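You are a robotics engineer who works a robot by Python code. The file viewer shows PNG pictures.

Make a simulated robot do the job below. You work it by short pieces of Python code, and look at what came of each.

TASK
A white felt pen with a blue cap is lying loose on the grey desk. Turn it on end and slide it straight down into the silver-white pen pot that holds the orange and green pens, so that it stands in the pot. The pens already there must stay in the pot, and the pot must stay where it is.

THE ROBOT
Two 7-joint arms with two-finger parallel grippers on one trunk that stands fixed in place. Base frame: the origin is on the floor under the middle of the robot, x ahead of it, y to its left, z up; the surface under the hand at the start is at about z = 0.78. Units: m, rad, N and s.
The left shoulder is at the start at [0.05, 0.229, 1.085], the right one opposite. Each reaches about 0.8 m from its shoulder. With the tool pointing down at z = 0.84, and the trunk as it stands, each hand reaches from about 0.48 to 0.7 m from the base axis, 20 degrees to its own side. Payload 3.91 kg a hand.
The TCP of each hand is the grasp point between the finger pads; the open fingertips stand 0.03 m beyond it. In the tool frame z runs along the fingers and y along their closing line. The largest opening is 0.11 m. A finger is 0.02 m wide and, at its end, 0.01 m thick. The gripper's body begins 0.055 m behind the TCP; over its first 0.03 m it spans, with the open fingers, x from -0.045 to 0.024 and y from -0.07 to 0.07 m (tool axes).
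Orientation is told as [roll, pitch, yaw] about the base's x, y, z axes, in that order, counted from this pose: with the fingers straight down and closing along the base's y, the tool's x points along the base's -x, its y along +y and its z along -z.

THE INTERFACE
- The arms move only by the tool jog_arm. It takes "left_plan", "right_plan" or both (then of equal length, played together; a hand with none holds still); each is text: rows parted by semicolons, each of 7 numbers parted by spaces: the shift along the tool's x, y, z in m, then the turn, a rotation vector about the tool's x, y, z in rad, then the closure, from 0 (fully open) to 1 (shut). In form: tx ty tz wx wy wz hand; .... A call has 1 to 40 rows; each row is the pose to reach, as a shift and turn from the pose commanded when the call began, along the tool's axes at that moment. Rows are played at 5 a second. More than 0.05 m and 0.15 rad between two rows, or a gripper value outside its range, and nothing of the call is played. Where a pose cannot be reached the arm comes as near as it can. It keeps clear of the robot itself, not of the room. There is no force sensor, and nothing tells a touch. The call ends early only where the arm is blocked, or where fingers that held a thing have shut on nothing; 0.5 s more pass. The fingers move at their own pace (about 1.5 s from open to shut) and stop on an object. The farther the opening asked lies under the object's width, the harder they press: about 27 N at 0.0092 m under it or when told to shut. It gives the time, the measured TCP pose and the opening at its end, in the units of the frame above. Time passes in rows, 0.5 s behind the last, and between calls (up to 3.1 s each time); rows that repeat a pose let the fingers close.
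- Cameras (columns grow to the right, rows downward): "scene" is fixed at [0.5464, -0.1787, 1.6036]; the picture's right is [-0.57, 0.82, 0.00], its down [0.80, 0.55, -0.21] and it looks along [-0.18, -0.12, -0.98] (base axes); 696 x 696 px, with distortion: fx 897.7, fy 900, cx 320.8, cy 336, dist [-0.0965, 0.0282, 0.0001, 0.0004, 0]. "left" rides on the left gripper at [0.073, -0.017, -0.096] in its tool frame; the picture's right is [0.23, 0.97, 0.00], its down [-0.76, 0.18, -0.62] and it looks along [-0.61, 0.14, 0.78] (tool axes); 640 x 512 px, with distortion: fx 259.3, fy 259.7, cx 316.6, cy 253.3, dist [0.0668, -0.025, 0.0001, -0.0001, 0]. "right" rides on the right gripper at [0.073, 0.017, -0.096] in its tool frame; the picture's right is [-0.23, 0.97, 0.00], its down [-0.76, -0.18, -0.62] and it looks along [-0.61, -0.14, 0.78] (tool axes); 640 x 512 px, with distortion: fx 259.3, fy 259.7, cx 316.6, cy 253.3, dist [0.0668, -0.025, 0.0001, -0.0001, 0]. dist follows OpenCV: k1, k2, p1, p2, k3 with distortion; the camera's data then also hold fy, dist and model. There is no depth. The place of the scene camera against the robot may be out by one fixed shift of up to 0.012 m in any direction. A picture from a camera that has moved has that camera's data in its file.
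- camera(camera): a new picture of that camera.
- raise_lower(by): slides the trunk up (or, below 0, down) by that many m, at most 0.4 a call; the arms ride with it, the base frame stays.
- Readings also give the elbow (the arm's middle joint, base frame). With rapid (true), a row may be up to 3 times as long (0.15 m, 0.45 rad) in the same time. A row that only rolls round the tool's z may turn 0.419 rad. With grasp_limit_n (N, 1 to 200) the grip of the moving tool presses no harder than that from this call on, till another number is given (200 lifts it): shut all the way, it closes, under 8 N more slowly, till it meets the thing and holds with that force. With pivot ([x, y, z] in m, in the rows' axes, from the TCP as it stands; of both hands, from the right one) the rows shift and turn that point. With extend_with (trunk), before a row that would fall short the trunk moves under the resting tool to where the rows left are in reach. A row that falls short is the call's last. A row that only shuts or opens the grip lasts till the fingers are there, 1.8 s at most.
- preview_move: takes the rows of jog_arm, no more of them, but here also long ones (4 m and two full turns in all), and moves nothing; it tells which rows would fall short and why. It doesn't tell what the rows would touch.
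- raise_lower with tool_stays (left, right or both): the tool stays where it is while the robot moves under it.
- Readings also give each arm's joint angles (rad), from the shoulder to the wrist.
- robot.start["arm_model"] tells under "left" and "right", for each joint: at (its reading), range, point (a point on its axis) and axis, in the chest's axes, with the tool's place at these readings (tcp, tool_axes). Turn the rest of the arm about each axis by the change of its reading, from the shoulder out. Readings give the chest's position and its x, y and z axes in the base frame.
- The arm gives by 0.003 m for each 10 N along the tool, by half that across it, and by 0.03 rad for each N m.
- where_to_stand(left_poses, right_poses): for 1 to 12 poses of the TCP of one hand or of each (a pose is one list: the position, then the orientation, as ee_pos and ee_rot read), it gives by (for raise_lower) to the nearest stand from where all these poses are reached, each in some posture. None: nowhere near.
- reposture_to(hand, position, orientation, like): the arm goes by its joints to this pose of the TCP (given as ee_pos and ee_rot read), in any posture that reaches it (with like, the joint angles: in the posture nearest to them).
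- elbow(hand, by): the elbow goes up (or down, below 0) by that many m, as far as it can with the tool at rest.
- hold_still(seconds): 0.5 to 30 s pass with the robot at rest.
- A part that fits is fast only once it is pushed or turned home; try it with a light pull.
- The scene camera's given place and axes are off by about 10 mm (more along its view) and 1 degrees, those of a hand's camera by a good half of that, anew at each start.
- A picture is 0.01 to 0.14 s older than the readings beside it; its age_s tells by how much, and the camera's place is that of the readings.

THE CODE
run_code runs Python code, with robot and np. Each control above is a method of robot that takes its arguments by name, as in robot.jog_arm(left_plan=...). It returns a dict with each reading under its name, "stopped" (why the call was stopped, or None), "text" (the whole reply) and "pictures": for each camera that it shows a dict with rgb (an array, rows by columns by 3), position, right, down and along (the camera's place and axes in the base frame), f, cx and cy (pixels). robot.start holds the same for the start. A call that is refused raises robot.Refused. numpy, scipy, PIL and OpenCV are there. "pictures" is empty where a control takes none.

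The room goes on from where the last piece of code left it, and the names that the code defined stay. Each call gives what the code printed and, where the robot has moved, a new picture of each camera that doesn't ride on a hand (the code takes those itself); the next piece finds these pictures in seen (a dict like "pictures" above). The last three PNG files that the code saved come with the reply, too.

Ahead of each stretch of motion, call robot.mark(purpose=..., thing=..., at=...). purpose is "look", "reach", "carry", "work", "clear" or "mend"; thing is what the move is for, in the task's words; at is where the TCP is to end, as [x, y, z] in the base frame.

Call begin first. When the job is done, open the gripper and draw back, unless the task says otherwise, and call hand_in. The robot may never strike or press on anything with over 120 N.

Request:
begin()

```text
The code runs in /workdir/runs/start0.
clock: 0.0
left_ee_pos: [0.4091, -0.0792, 1.0613]
left_ee_rot: [-0.001, 0.002, 0.003]
left_width: 0.1101
left_joint angles: [1.702, -0.059, -1.18, 1.349, 1.621, -1.972, 1.447]
left_elbow: [0.3539, 0.1953, 1.1331]
right_ee_pos: [0.3983, -0.4173, 1.0566]
right_ee_rot: [0.002, 0.0, -0.002]
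right_width: 0.1101
right_joint angles: [1.841, 1.295, -1.372, 1.724, -1.417, 2.011, -2.672]
right_elbow: [0.1489, -0.5203, 1.1186]
trunk travel left (down, up): [-0.305, 0.198]
chest position: [0.0006, -0.0001, 1.0854]
chest axes: [[1.0, 0.0004, 0.0], [-0.0004, 1.0, 0.0], [0.0, 0.0, 1.0]]
at 0 s; pictures: scene
```

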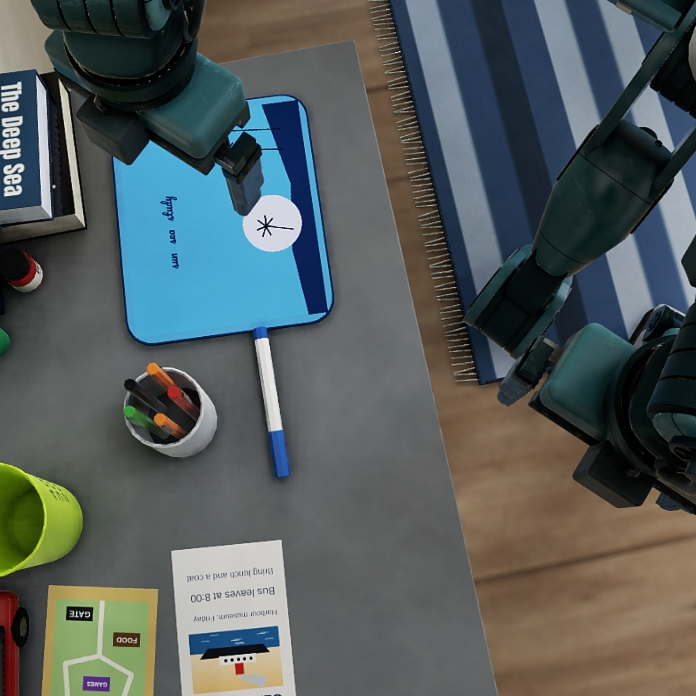

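```python
import numpy as np, cv2
from PIL import Image
print({k:v for k,v in robot.start.items() if k not in('pictures',)})
P={}
for c in ['scene','left','right']:
    r=robot.camera(camera=c); p=r['pictures'][c]; P[c]=p
    print(c,{k:v for k,v in p.items() if k!='rgb'})
    Image.fromarray(p['rgb']).resize((p['rgb'].shape[1]*2,p['rgb'].shape[0]*2),Image.LANCZOS).save(c+'0.png')
```

```text
{'stopped': None, 'text': 'clock: 0.0\nleft_ee_pos: [0.4091, -0.0792, 1.0613]\nleft_ee_rot: [-0.001, 0.002, 0.003]\nleft_width: 0.1101\nleft_joint angles: [1.702, -0.059, -1.18, 1.349, 1.621, -1.972, 1.447]\nleft_elbow: [0.3539, 0.1953, 1.1331]\nright_ee_pos: [0.3983, -0.4173, 1.0566]\nright_ee_rot: [0.002, 0.0, -0.002]\nright_width: 0.1101\nright_joint angles: [1.841, 1.295, -1.372, 1.724, -1.417, 2.011, -2.672]\nright_elbow: [0.1489, -0.5203, 1.1186]\ntrunk travel left (down, up): [-0.305, 0.198]\nchest position: [0.0006, -0.0001, 1.0854]\nchest axes: [[1.0, 0.0004, 0.0], [-0.0004, 1.0, 0.0], [0.0, 0.0, 1.0]]', 'clock': 0.0, 'left_ee_pos': [0.4091, -0.0792, 1.0613], 'left_ee_rot': [-0.001, 0.002, 0.003], 'left_width': 0.1101, 'left_joint angles': [1.702, -0.059, -1.18, 1.349, 1.621, -1.972, 1.447], 'left_elbow': [0.3539, 0.1953, 1.1331], 'right_ee_pos': [0.3983, -0.4173, 1.0566], 'right_ee_rot': [0.002, 0.0, -0.002], 'right_width': 0.1101, 'right_joint angles': [1.841, 1.295, -1.372, 1.724, -1.417, 2.011, -2.672], 'right_elbow': [0.1489, -0.5203, 1.1186], 'trunk travel left (down, up)': [-0.305, 0.198], 'chest position': [0.0006, -0.0001, 1.0854], 'chest axes': [[1.0, 0.0004, 0.0], [-0.0004, 1.0, 0.0], [0.0, 0.0, 1.0]], 'arm_model': {'left': {'at': [1.70187, -0.06021, -1.17949, 1.34879, 1.62054, -1.97187, 1.44705], 'range': [[-1.15192, 2.96706], [-0.40143, 2.56563], [-2.56563, 2.56563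], [0.03491, 2.51327], [-2.86234, 2.86234], [-2.00713, 2.00713], [-3.00197, 3.00197]], 'point': [[0.05, 0.1646, 0.0], [0.05, 0.229, 0.0], [0.142, 0.2234, 0.0121], [0.3547, 0.1919, 0.0479], [0.3855, 0.1071, 0.0863], [0.4091, -0.0792, 0.1659], [0.4091, -0.0792, 0.1109]], 'axis': [[0.0, -1.0, 0.0], [-0.1308, 0.0, 0.9914], [-0.9896, 0.0601, -0.1305], [0.0982, -0.3807, -0.9195], [-0.1155, 0.9133, -0.3905], [-0.9921, -0.1255, 0.0001], [0.0001, 0.0002, 1.0]], 'slides': [False, False, False, False, False, False, False], 'tcp': [0.4091, -0.0792, -0.0241], 'tool_axes': [[-1.0, -0.0021, 0.0001], [-0.0021, 1.0, -0.0002], [-0.0001, -0.0002, -1.0]]}, 'right': {'at': [1.8408, 1.29538, -1.3727, 1.72404, -1.41668, 2.00992, -2.6714], 'range': [[-1.15192, 2.96706], [-0.40143, 2.56563], [-2.56563, 2.56563], [0.03491, 2.51327], [-2.86234, 2.86234], [-2.00713, 2.00713], [-3.00197, 3.00197]], 'point': [[0.05, -0.1646, 0.0], [0.05, -0.229, 0.0], [0.0744, -0.3185, 0.0067], [0.1484, -0.522, 0.0313], [0.2336, -0.5008, 0.0749], [0.3982, -0.4171, 0.1616], [0.3982, -0.4171, 0.1066]], 'axis': [[0.0, -1.0, 0.0], [0.2667, 0.0, -0.9638], [0.262, -0.9623, 0.0725], [-0.4441, -0.0535, 0.8944], [0.8067, 0.4104, 0.4251], [-0.4534, 0.8913, -0.0001], [0.0, -0.0002, -1.0]], 'slides': [False, False, False, False, False, False, False], 'tcp': [0.3982, -0.4171, -0.0284], 'tool_axes': [[-1.0, -0.0004, 0.0], [-0.0004, 1.0, -0.0002], [0.0, -0.0002, -1.0]]}}}
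scene {'position': array([ 0.5464, -0.1787,  1.6036]), 'right': array([-0.5672,  0.8236,  0.    ]), 'down': array([ 0.8047,  0.5543, -0.2126]), 'along': array([-0.1751, -0.1206, -0.9771]), 'f': 897.7, 'cx': 320.8, 'cy': 336.0, 'fy': 900.0, 'dist': array([-0.0965,  0.0282,  0.0001,  0.0004,  0.    ]), 'model': 'radial', 'age_s': 0.046}
left {'position': array([ 0.3371, -0.0964,  1.1572]), 'right': array([-0.2291,  0.9734, -0.0024]), 'down': array([0.7618, 0.1808, 0.6221]), 'along': array([ 0.606 ,  0.1408, -0.783 ]), 'f': 259.3, 'cx': 316.6, 'cy': 253.3, 'fy': 259.7, 'dist': array([ 0.0668, -0.025 ,  0.0001, -0.0001,  0.    ]), 'model': 'radial', 'age_s': 0.051}
right {'position': array([ 0.3247, -0.4001,  1.1535]), 'right': array([ 2.254e-01,  9.742e-01, -7.000e-04]), 'down': array([ 0.7612, -0.1757,  0.6242]), 'along': array([ 0.608 , -0.1412, -0.7812]), 'f': 259.3, 'cx': 316.6, 'cy': 253.3, 'fy': 259.7, 'dist': array([ 0.0668, -0.025 ,  0.0001, -0.0001,  0.    ]), 'model': 'radial', 'age_s': 0.046}
at 0 s; pictures: scene0.png, left0.png, right0.png
```

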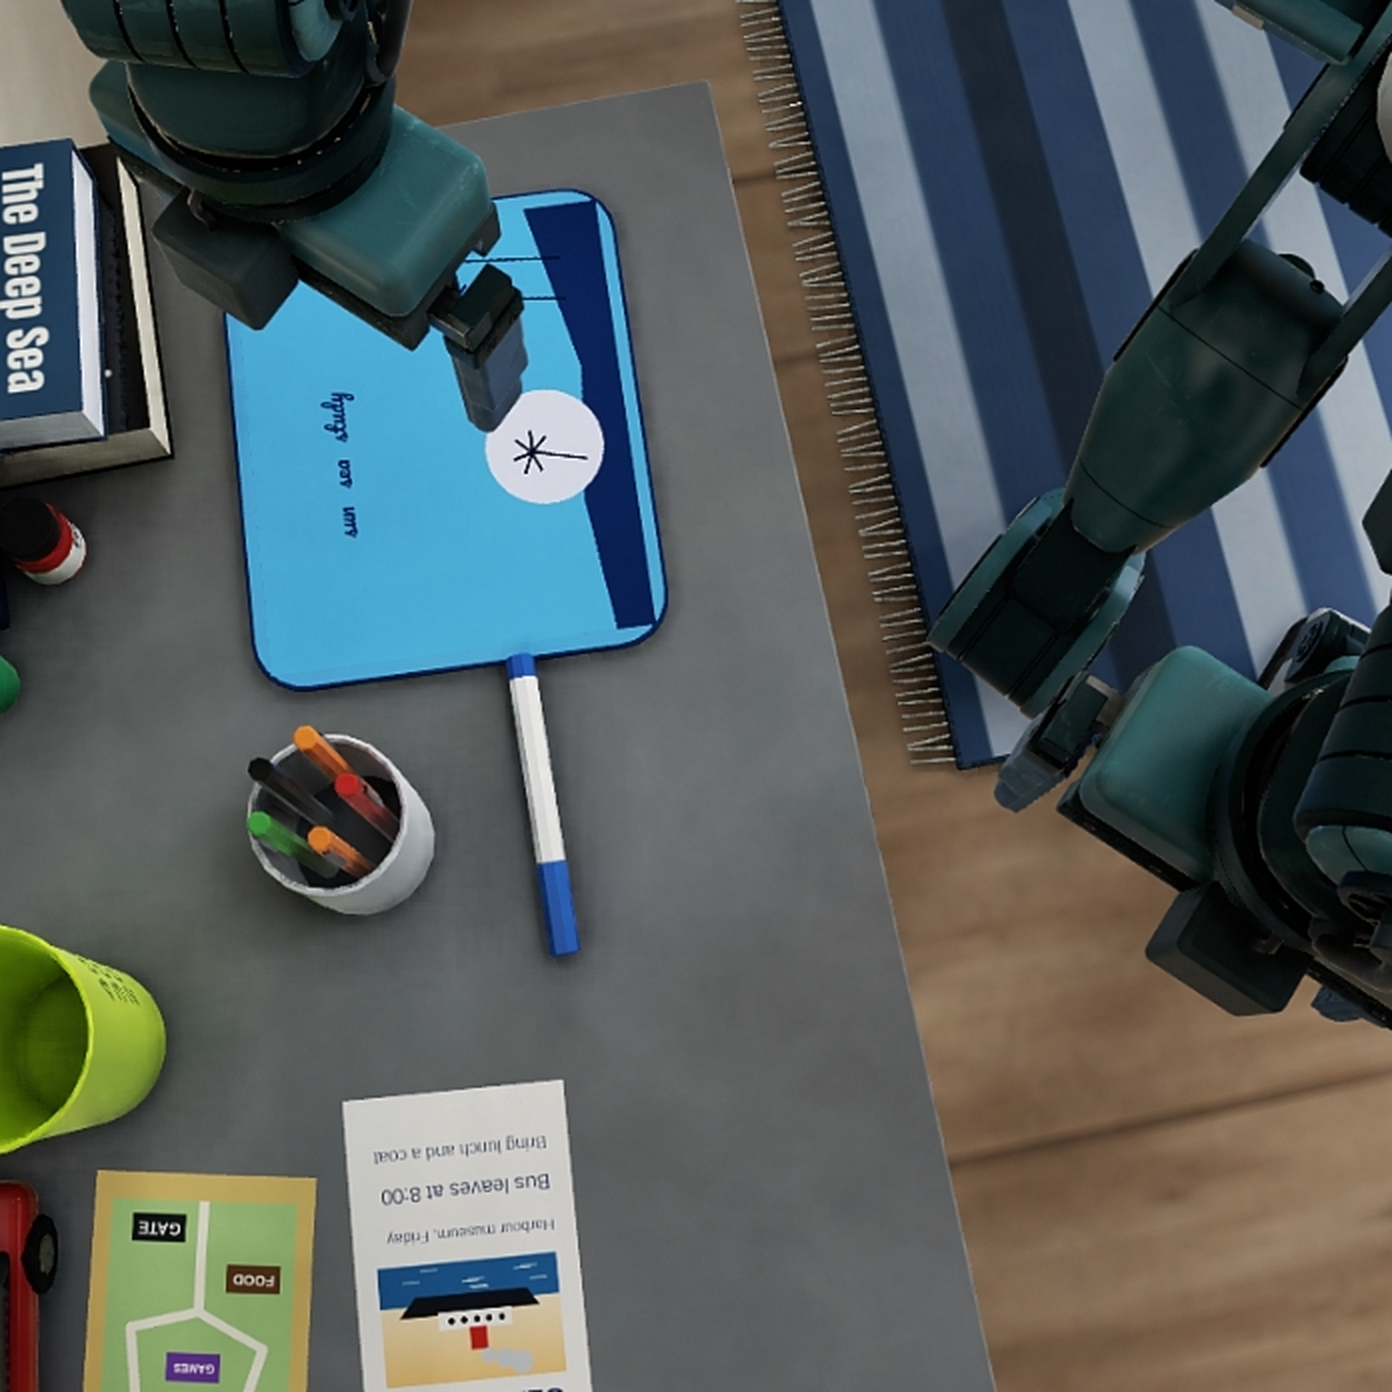

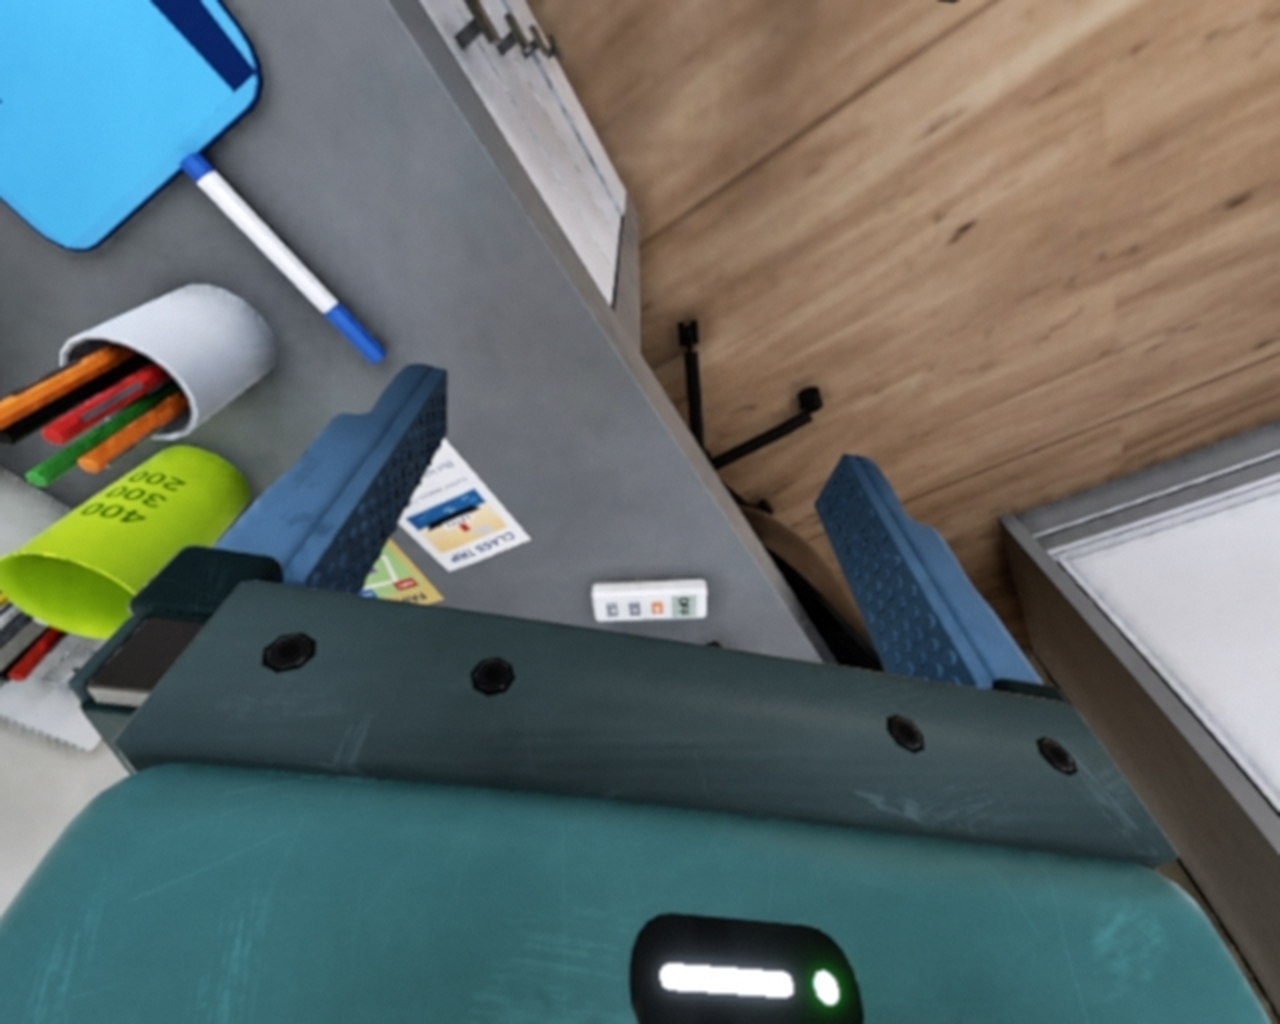

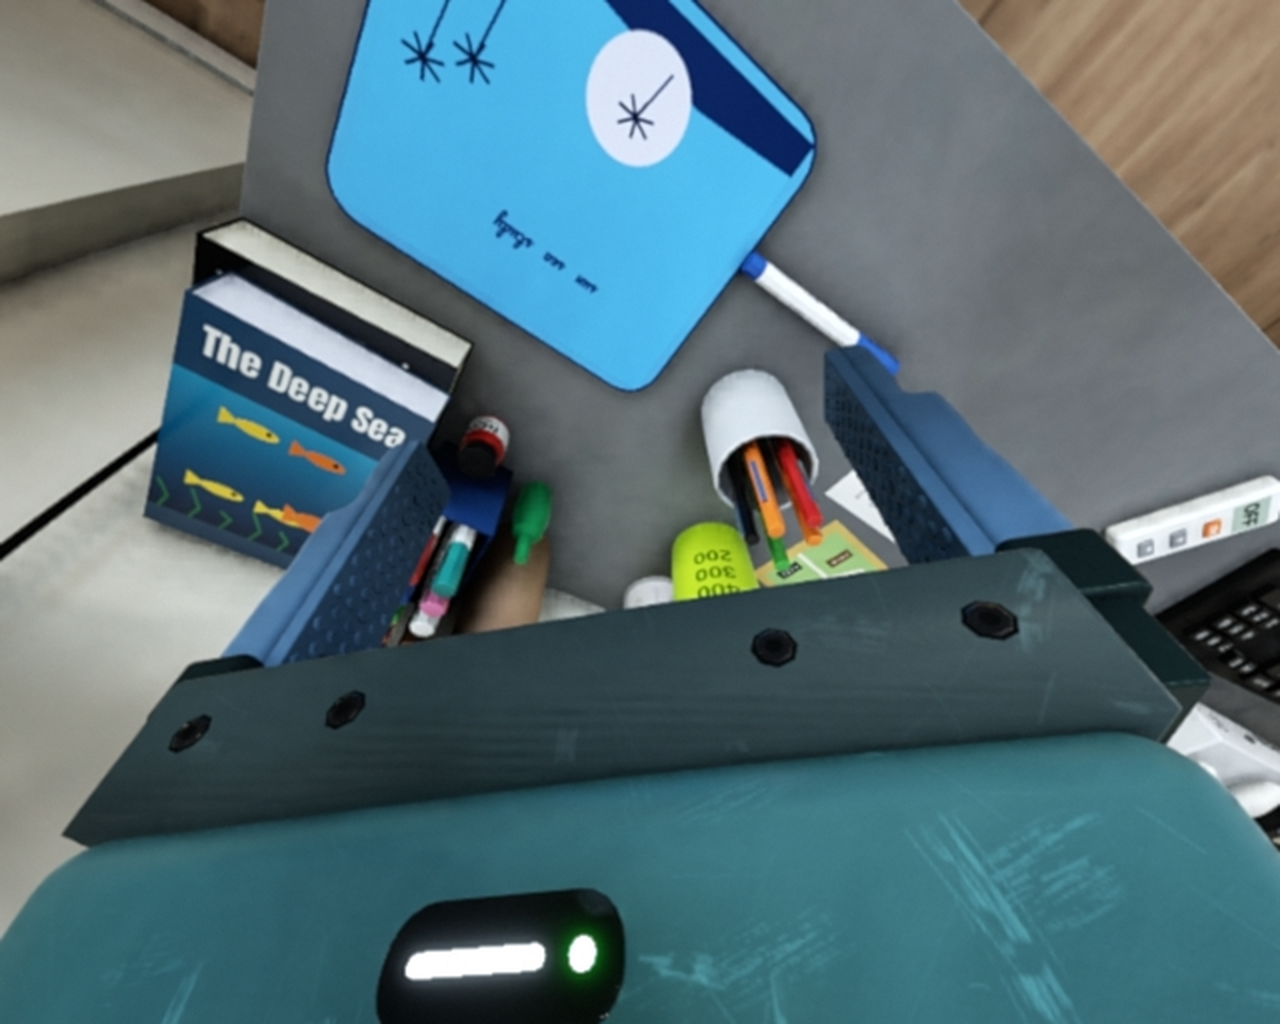

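```python
from PIL import ImageDraw
def crop(p,x0,y0,x1,y1,s,name,step=10,pts=None):
    im=Image.fromarray(p['rgb']).crop((x0,y0,x1,y1)).resize(((x1-x0)*s,(y1-y0)*s),Image.BICUBIC)
    d=ImageDraw.Draw(im)
    for x in range((x0//step+1)*step,x1,step):
        X=(x-x0+.5)*s; d.line([(X,0),(X,8)],fill=(255,255,0)); d.text((X+2,8),str(x),fill=(255,255,0))
        for y in range((y0//step+1)*step,y1,step):
            Y=(y-y0+.5)*s; d.ellipse([X-1,Y-1,X+1,Y+1],fill=(255,0,255))
    for y in range((y0//step+1)*step,y1,step):
        Y=(y-y0+.5)*s; d.line([(0,Y),(8,Y)],fill=(255,255,0)); d.text((10,Y-5),str(y),fill=(255,255,0))
    if pts is not None:
        for u,v in pts:
            X=(u-x0+.5)*s;Y=(v-y0+.5)*s; d.ellipse([X-2,Y-2,X+2,Y+2],fill=(0,255,255))
    im.save(name)
def K(p): return np.array([[p['f'],0,p['cx']],[0,p['fy'],p['cy']],[0,0,1.]])
def RC(p): return np.array([p['right'],p['down'],p['along']]).T
def ray(p,u,v):
    n=cv2.undistortPoints(np.array([[[u,v]]],float),K(p),np.array(p['dist'],float))[0,0]
    d=RC(p)@np.array([n[0],n[1],1]); return np.array(p['position']),d/np.linalg.norm(d)
def onz(p,u,v,z):
    o,d=ray(p,u,v); return o+d*(z-o[2])/d[2]
def proj(p,X):
    X=np.atleast_2d(X); c=(X-p['position'])@RC(p)
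    return cv2.projectPoints(c.astype(float),np.zeros(3),np.zeros(3),K(p),np.array(p['dist'],float))[0][:,0]
def tri(obs):
    A=np.zeros((3,3));b=np.zeros(3)
    for p,u,v in obs:
        o,d=ray(p,u,v);M=np.eye(3)-np.outer(d,d);A+=M;b+=M@o
    X=np.linalg.solve(A,b)
    return X,[np.round(proj(p,X)[0]-[u,v],1) for p,u,v in obs]
crop(P['scene'],105,310,315,495,6,'a.png')
crop(P['left'],0,60,215,260,6,'b.png')
crop(P['right'],320,110,470,310,6,'c.png')
```

```text
at 0 s; pictures: a.png, b.png, c.png
```

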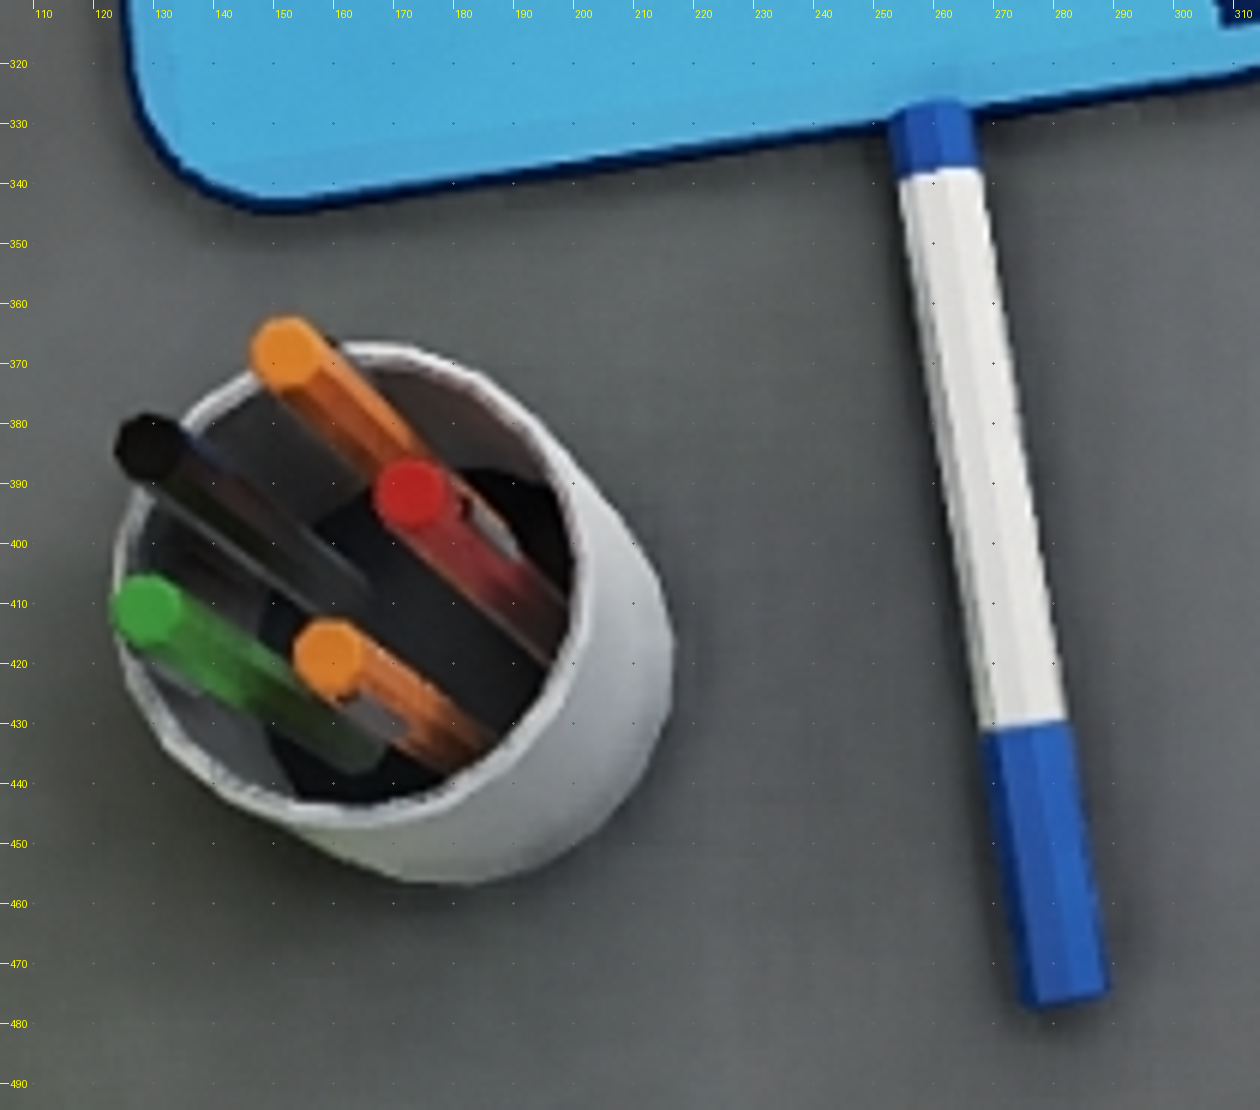

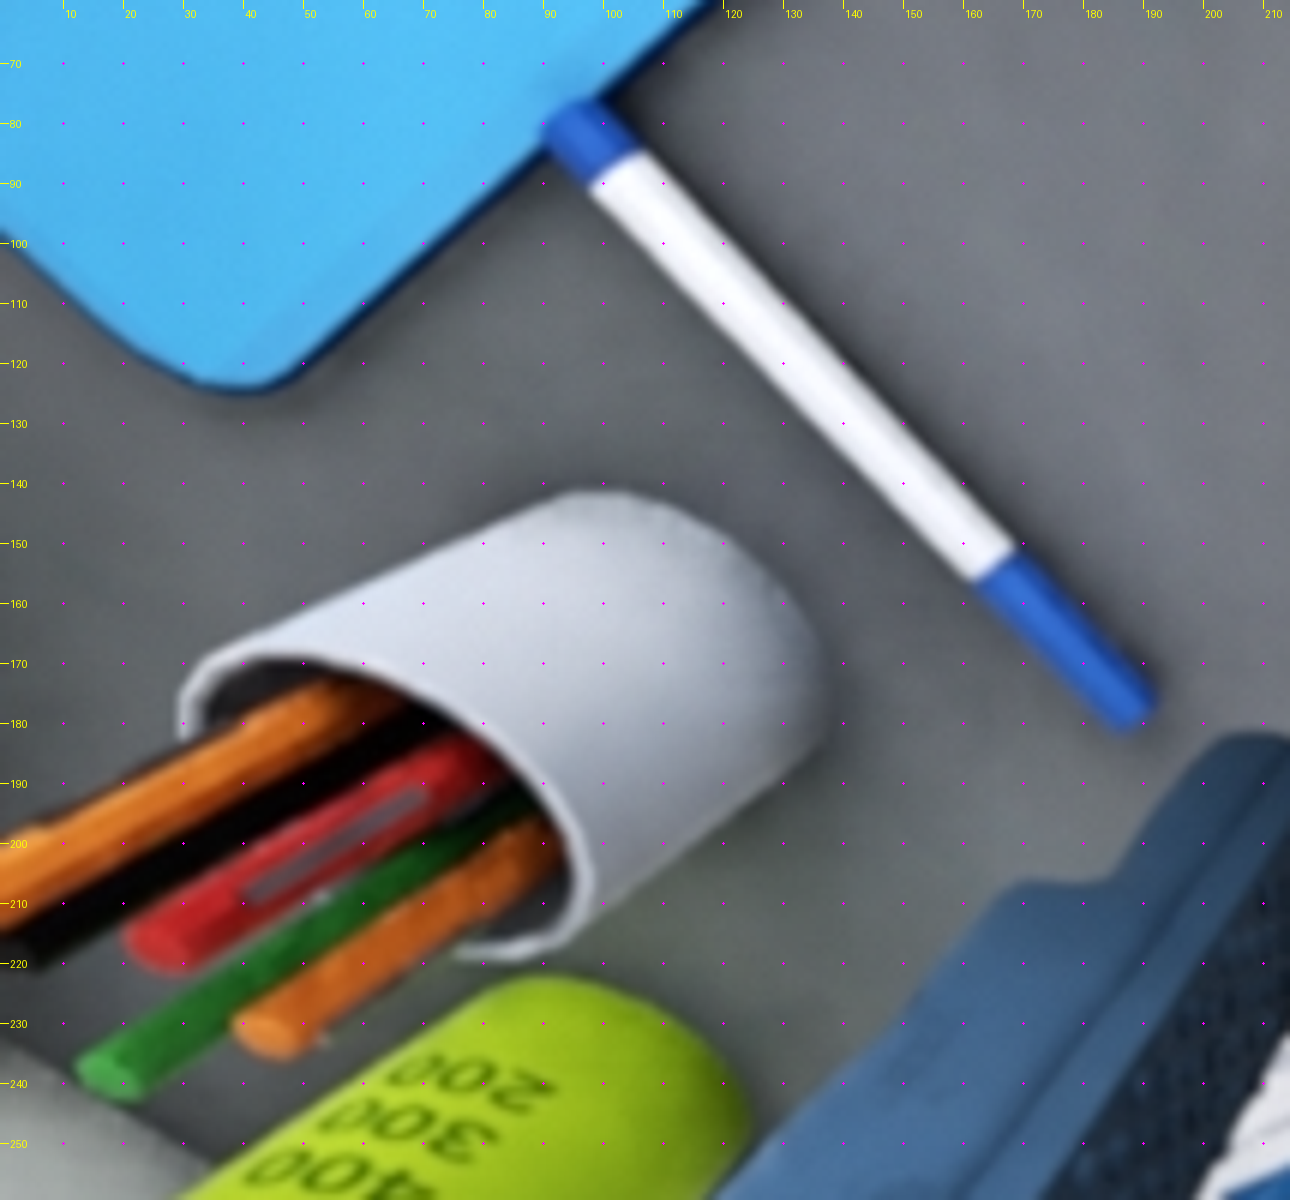

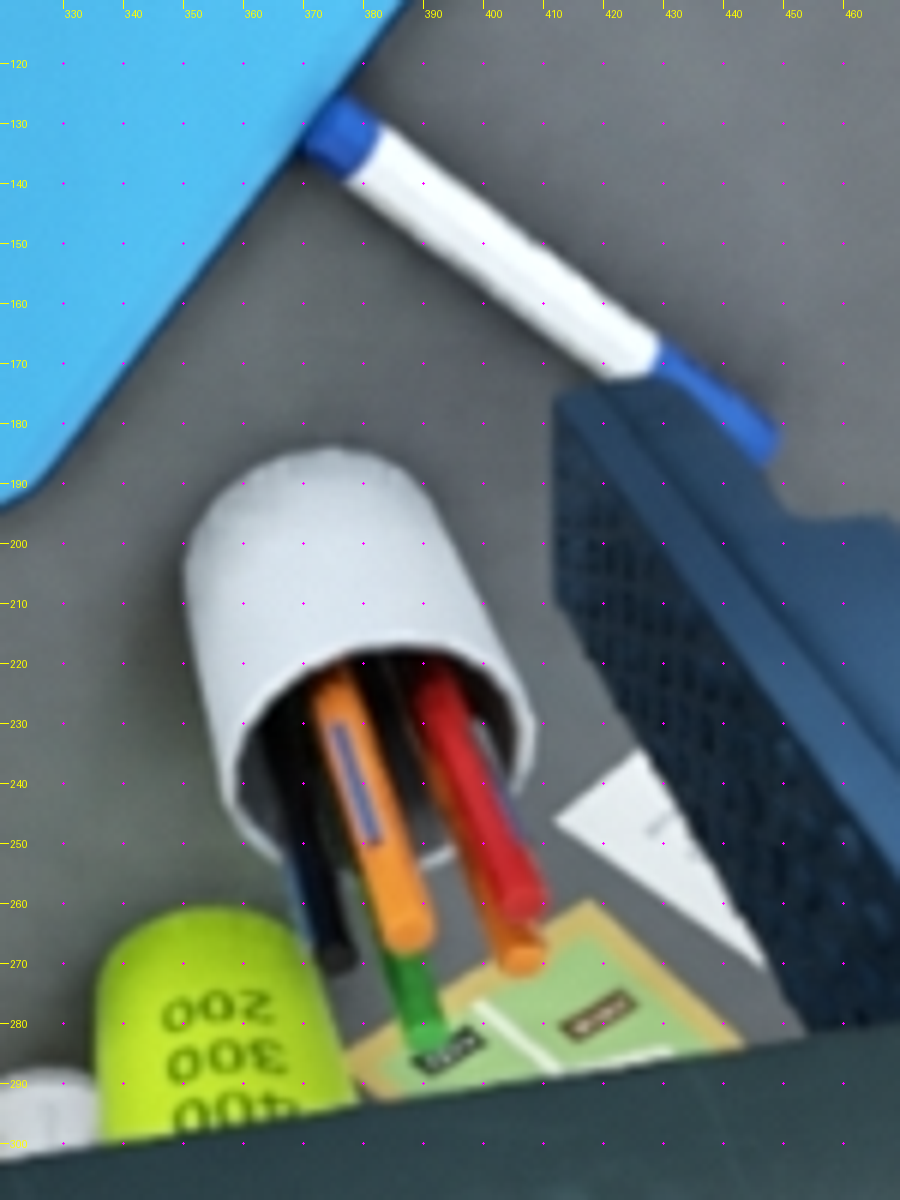

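```python
S,L,Rr=P['scene'],P['left'],P['right']
F={
'tail_ring':[(S,261.2,338.2),(L,102,87.2),(Rr,380.3,135)],
'cap_ring':[(S,275.2,430.3),(L,165.3,154),(Rr,427.5,170.5)],
'cap_end':[(S,282,476),(L,189,179),(Rr,447,184.5)],
'red':[(S,173,391.5),(L,25.5,217),(Rr,406.5,259.7)],
'green':[(S,129,411),(L,17.5,239),(Rr,391,282.5)],
'orange2':[(S,159.3,418.5),(L,43.5,232),(Rr,406.3,269)],
'orange1':[(S,152,368),(Rr,388,265)],
'black':[(S,129.5,384),(Rr,375,269),(L,1,217.5)],
'star':[(S,265.5,226),(Rr,317.5,58)],
}
for k,o in F.items():
    print(k,*tri(o))
    if len(o)==3: print('   LR',tri(o[1:])[0].round(4),'SL',tri(o[:2])[0].round(4),'SR',tri([o[0],o[2]])[0].round(4))
for k in ['tail_ring','cap_ring','cap_end']:
    print(k,[onz(*o,0.786).round(4) for o in F[k]])
```

```text
tail_ring [ 0.43640412 -0.33287882  0.78313641] [array([-9.4, -1.7]), array([ 1.6, -3. ]), array([ 5.2, -1.6])]
   LR [ 0.44   -0.3387  0.7776] SL [ 0.435  -0.3216  0.8038] SR [ 0.4355 -0.3323  0.7724]
cap_ring [ 0.49979044 -0.27129695  0.78388694] [array([-8.8, -0.7]), array([ 1.3, -2.4]), array([ 4.7, -1.3])]
   LR [ 0.5045 -0.2756  0.7783] SL [ 0.4961 -0.2634  0.8025] SR [ 0.4994 -0.2702  0.7766]
cap_end [ 0.52966237 -0.2425728   0.78293322] [array([-8.7, -1.2]), array([ 1.7, -2.2]), array([ 4.4, -0.7])]
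   LR [ 0.534  -0.2465  0.7785] SL [ 0.5254 -0.2361  0.8009] SR [ 0.5298 -0.2407  0.7748]
red [ 0.52874089 -0.33740235  0.93106313] [array([-11.1,  -1.6]), array([ 0.8, -3.7]), array([ 7.1, -1.5])]
   LR [ 0.5355 -0.3437  0.9264] SL [ 0.5248 -0.3279  0.9416] SR [ 0.5281 -0.3376  0.9272]
green [ 0.55951528 -0.35595825  0.9318973 ] [array([-10.9,  -2. ]), array([ 0.2, -3.1]), array([ 6.6, -1.6])]
   LR [ 0.5675 -0.3627  0.9269] SL [ 0.5553 -0.3466  0.9409] SR [ 0.5588 -0.3564  0.9291]
orange2 [ 0.5511952  -0.33566681  0.92302805] [array([-11.2,  -1.8]), array([ 0.9, -3.7]), array([ 6.9, -1.1])]
   LR [ 0.5587 -0.342   0.9181] SL [ 0.5468 -0.3261  0.934 ] SR [ 0.5506 -0.336   0.9187]
orange1 [ 0.52264679 -0.3595687   0.93679169] [array([-10. ,  -2.4]), array([ 6. , -4.1])]
black [ 0.54270747 -0.37118654  0.92245934] [array([-11.3,  -2.4]), array([ 6.9, -1.6]), array([ 0.1, -3.5])]
   LR [ 0.5506 -0.3788  0.9168] SL [ 0.5419 -0.3717  0.9192] SR [ 0.5387 -0.3607  0.9325]
star [ 0.33724318 -0.39795598  0.75303377] [array([-6.8,  0.5]), array([ 3.4, -5.8])]
tail_ring [array([ 0.4331, -0.3242,  0.786 ]), array([ 0.4393, -0.3336,  0.786 ]), array([ 0.4359, -0.3401,  0.786 ])]
cap_ring [array([ 0.4958, -0.2641,  0.786 ]), array([ 0.5027, -0.2723,  0.786 ]), array([ 0.4992, -0.2783,  0.786 ])]
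cap_end [array([ 0.5261, -0.2352,  0.786 ]), array([ 0.5322, -0.244 ,  0.786 ]), array([ 0.5276, -0.2499,  0.786 ])]
at 0 s; pictures: none, as the robot has not moved
```

```python
crop(Rr,20,160,620,440,3,'a.png',step=20)
crop(L,20,160,620,440,3,'b.png',step=20)
def rect(p,z,x0=0.1,x1=0.8,y0=-0.65,y1=0.05,res=0.001):
    xs=np.arange(x1,x0,-res); ys=np.arange(y1,y0,-res)
    Y,X=np.meshgrid(ys,xs); W=np.stack([X.ravel(),Y.ravel(),np.full(X.size,z)],1)
    uv=proj(p,W).astype(np.float32)
    c=(W-p['position'])@RC(p); bad=(c[:,2]<0.01)|(np.hypot(c[:,0],c[:,1])/c[:,2]>1.7)
    uv[bad]=-10
    uv=uv.reshape(X.shape+(2,))
    return cv2.remap(p['rgb'],uv[...,0],uv[...,1],cv2.INTER_CUBIC)
Image.fromarray(np.hstack([rect(p,0.778) for p in (S,L,Rr)])).save('c.png')
```

```text
at 0 s; pictures: a.png, b.png
```

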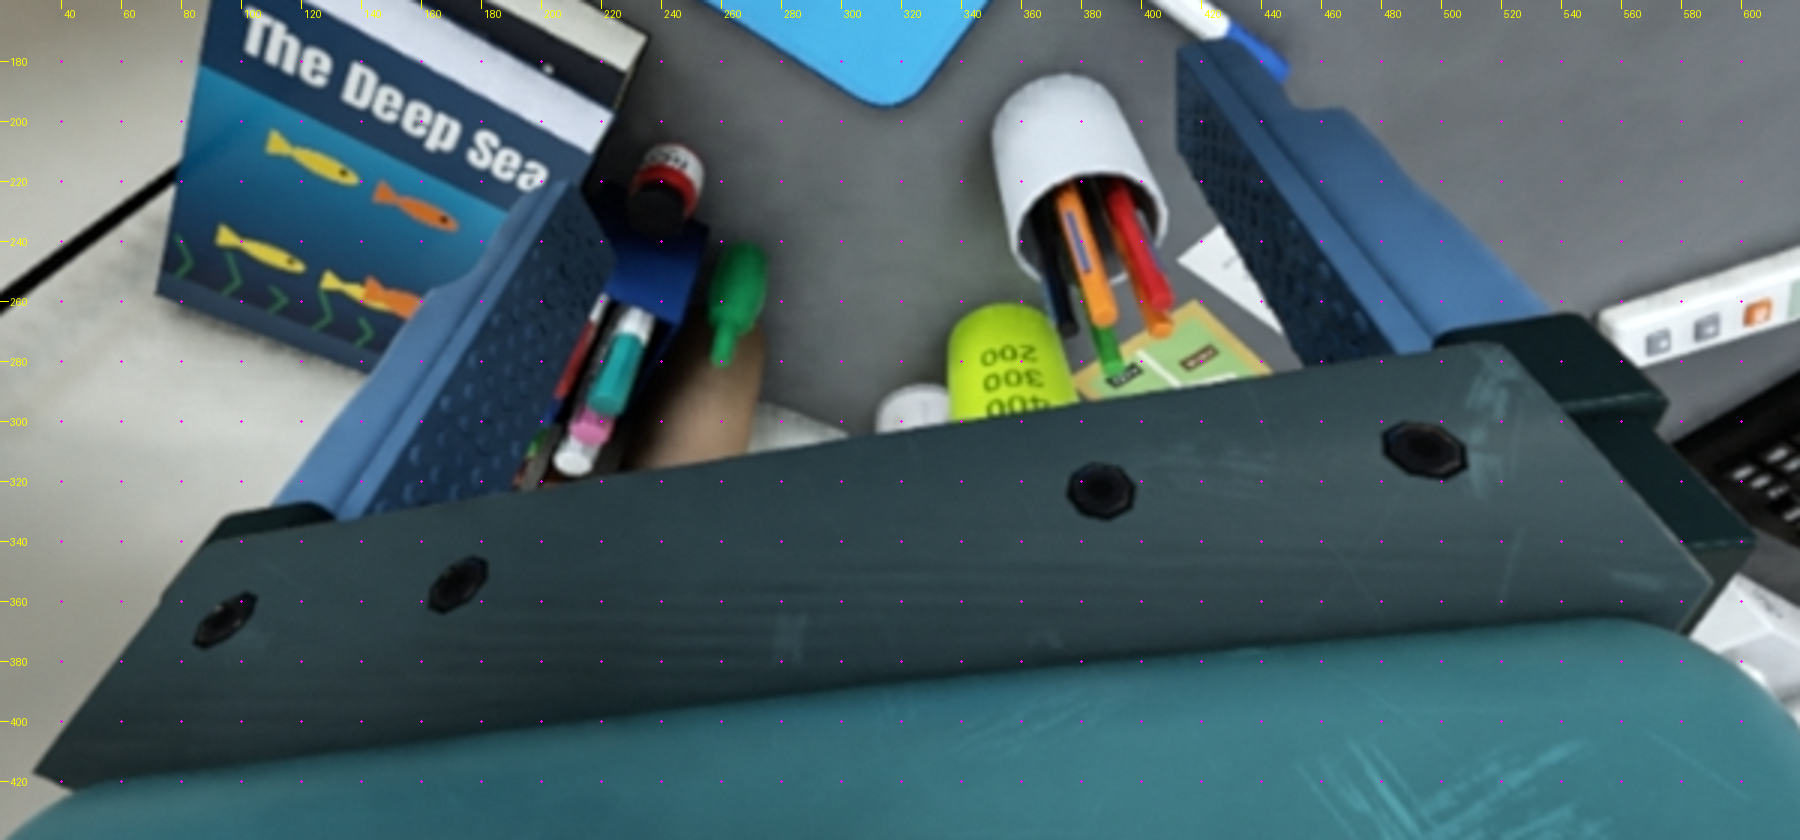

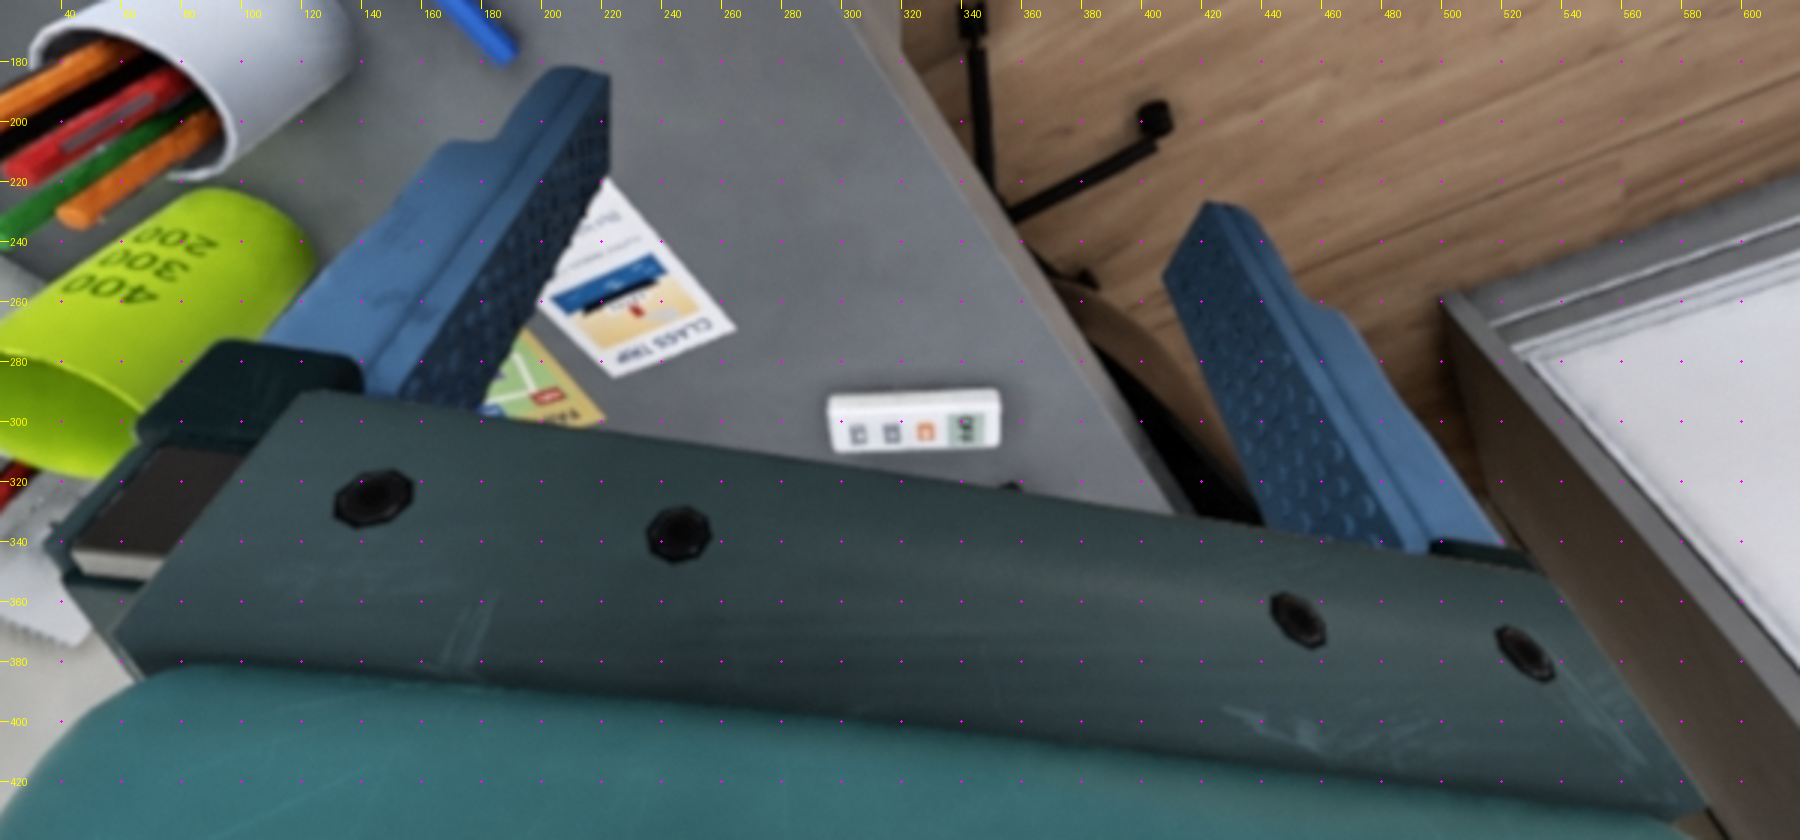

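View /workdir/runs/start0/c.png

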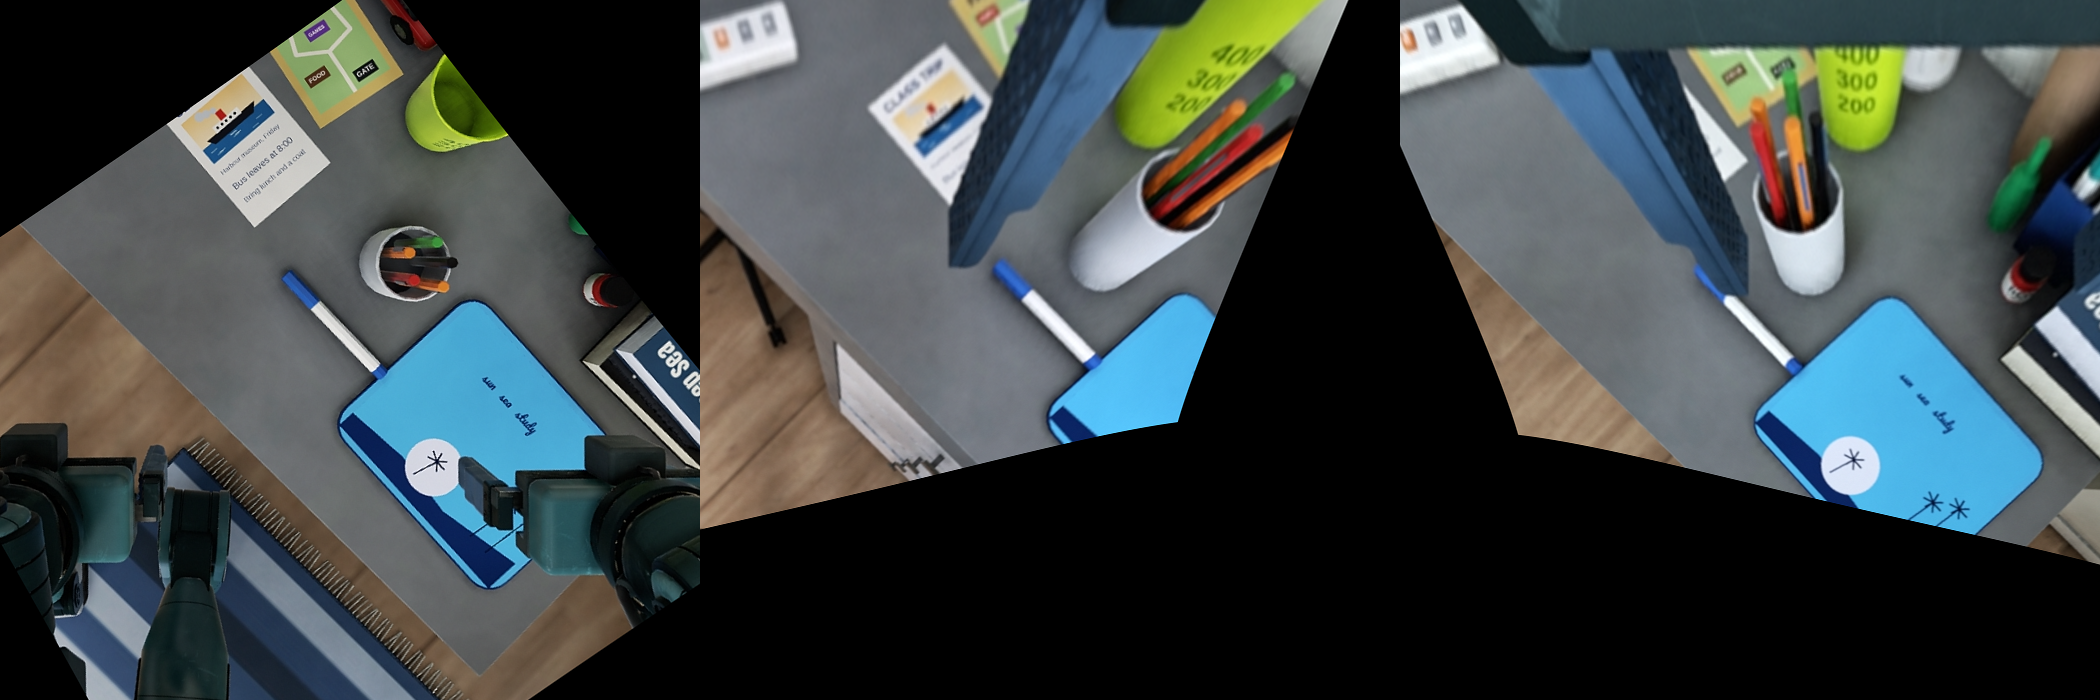

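```python
from scipy.spatial.transform import Rotation as Rot
R0=np.diag([-1.,1,-1])
def Rtool(rpy): return Rot.from_euler('xyz',rpy).as_matrix()@R0
def rpy_of(R): return Rot.from_matrix(R@R0).as_euler('xyz')
st=robot.start
TL=(np.array(st['left_ee_pos']),Rtool(st['left_ee_rot'])); TR=(np.array(st['right_ee_pos']),Rtool(st['right_ee_rot']))
def tips(T,w=0.11): return np.array([T[0]+T[1]@[x,s*(w/2+t),0.03] for x in(-.01,.01) for s in(-1,1) for t in (0,0.01)])
crop(S,190,110,310,260,8,'a.png',pts=proj(S,tips(TR)))
crop(S,470,310,590,440,8,'b.png',pts=proj(S,tips(TL)))
print(proj(Rr,tips(TR)).round(1)); print(proj(L,tips(TL)).round(1))
crop(S,30,520,330,696,4,'c.png')
```

```text
[[232.8 248.3]
 [217.6 251.2]
 [417.8 213.2]
 [437.  209.5]
 [217.8 220.9]
 [201.3 224.2]
 [418.5 179.1]
 [439.7 174.6]]
[[215.2 211.8]
 [195.7 208. ]
 [402.1 248.3]
 [417.5 251.3]
 [214.5 177.2]
 [193.1 172.4]
 [417.6 220.6]
 [434.2 224. ]]
at 0 s; pictures: a.png, b.png, c.png
```

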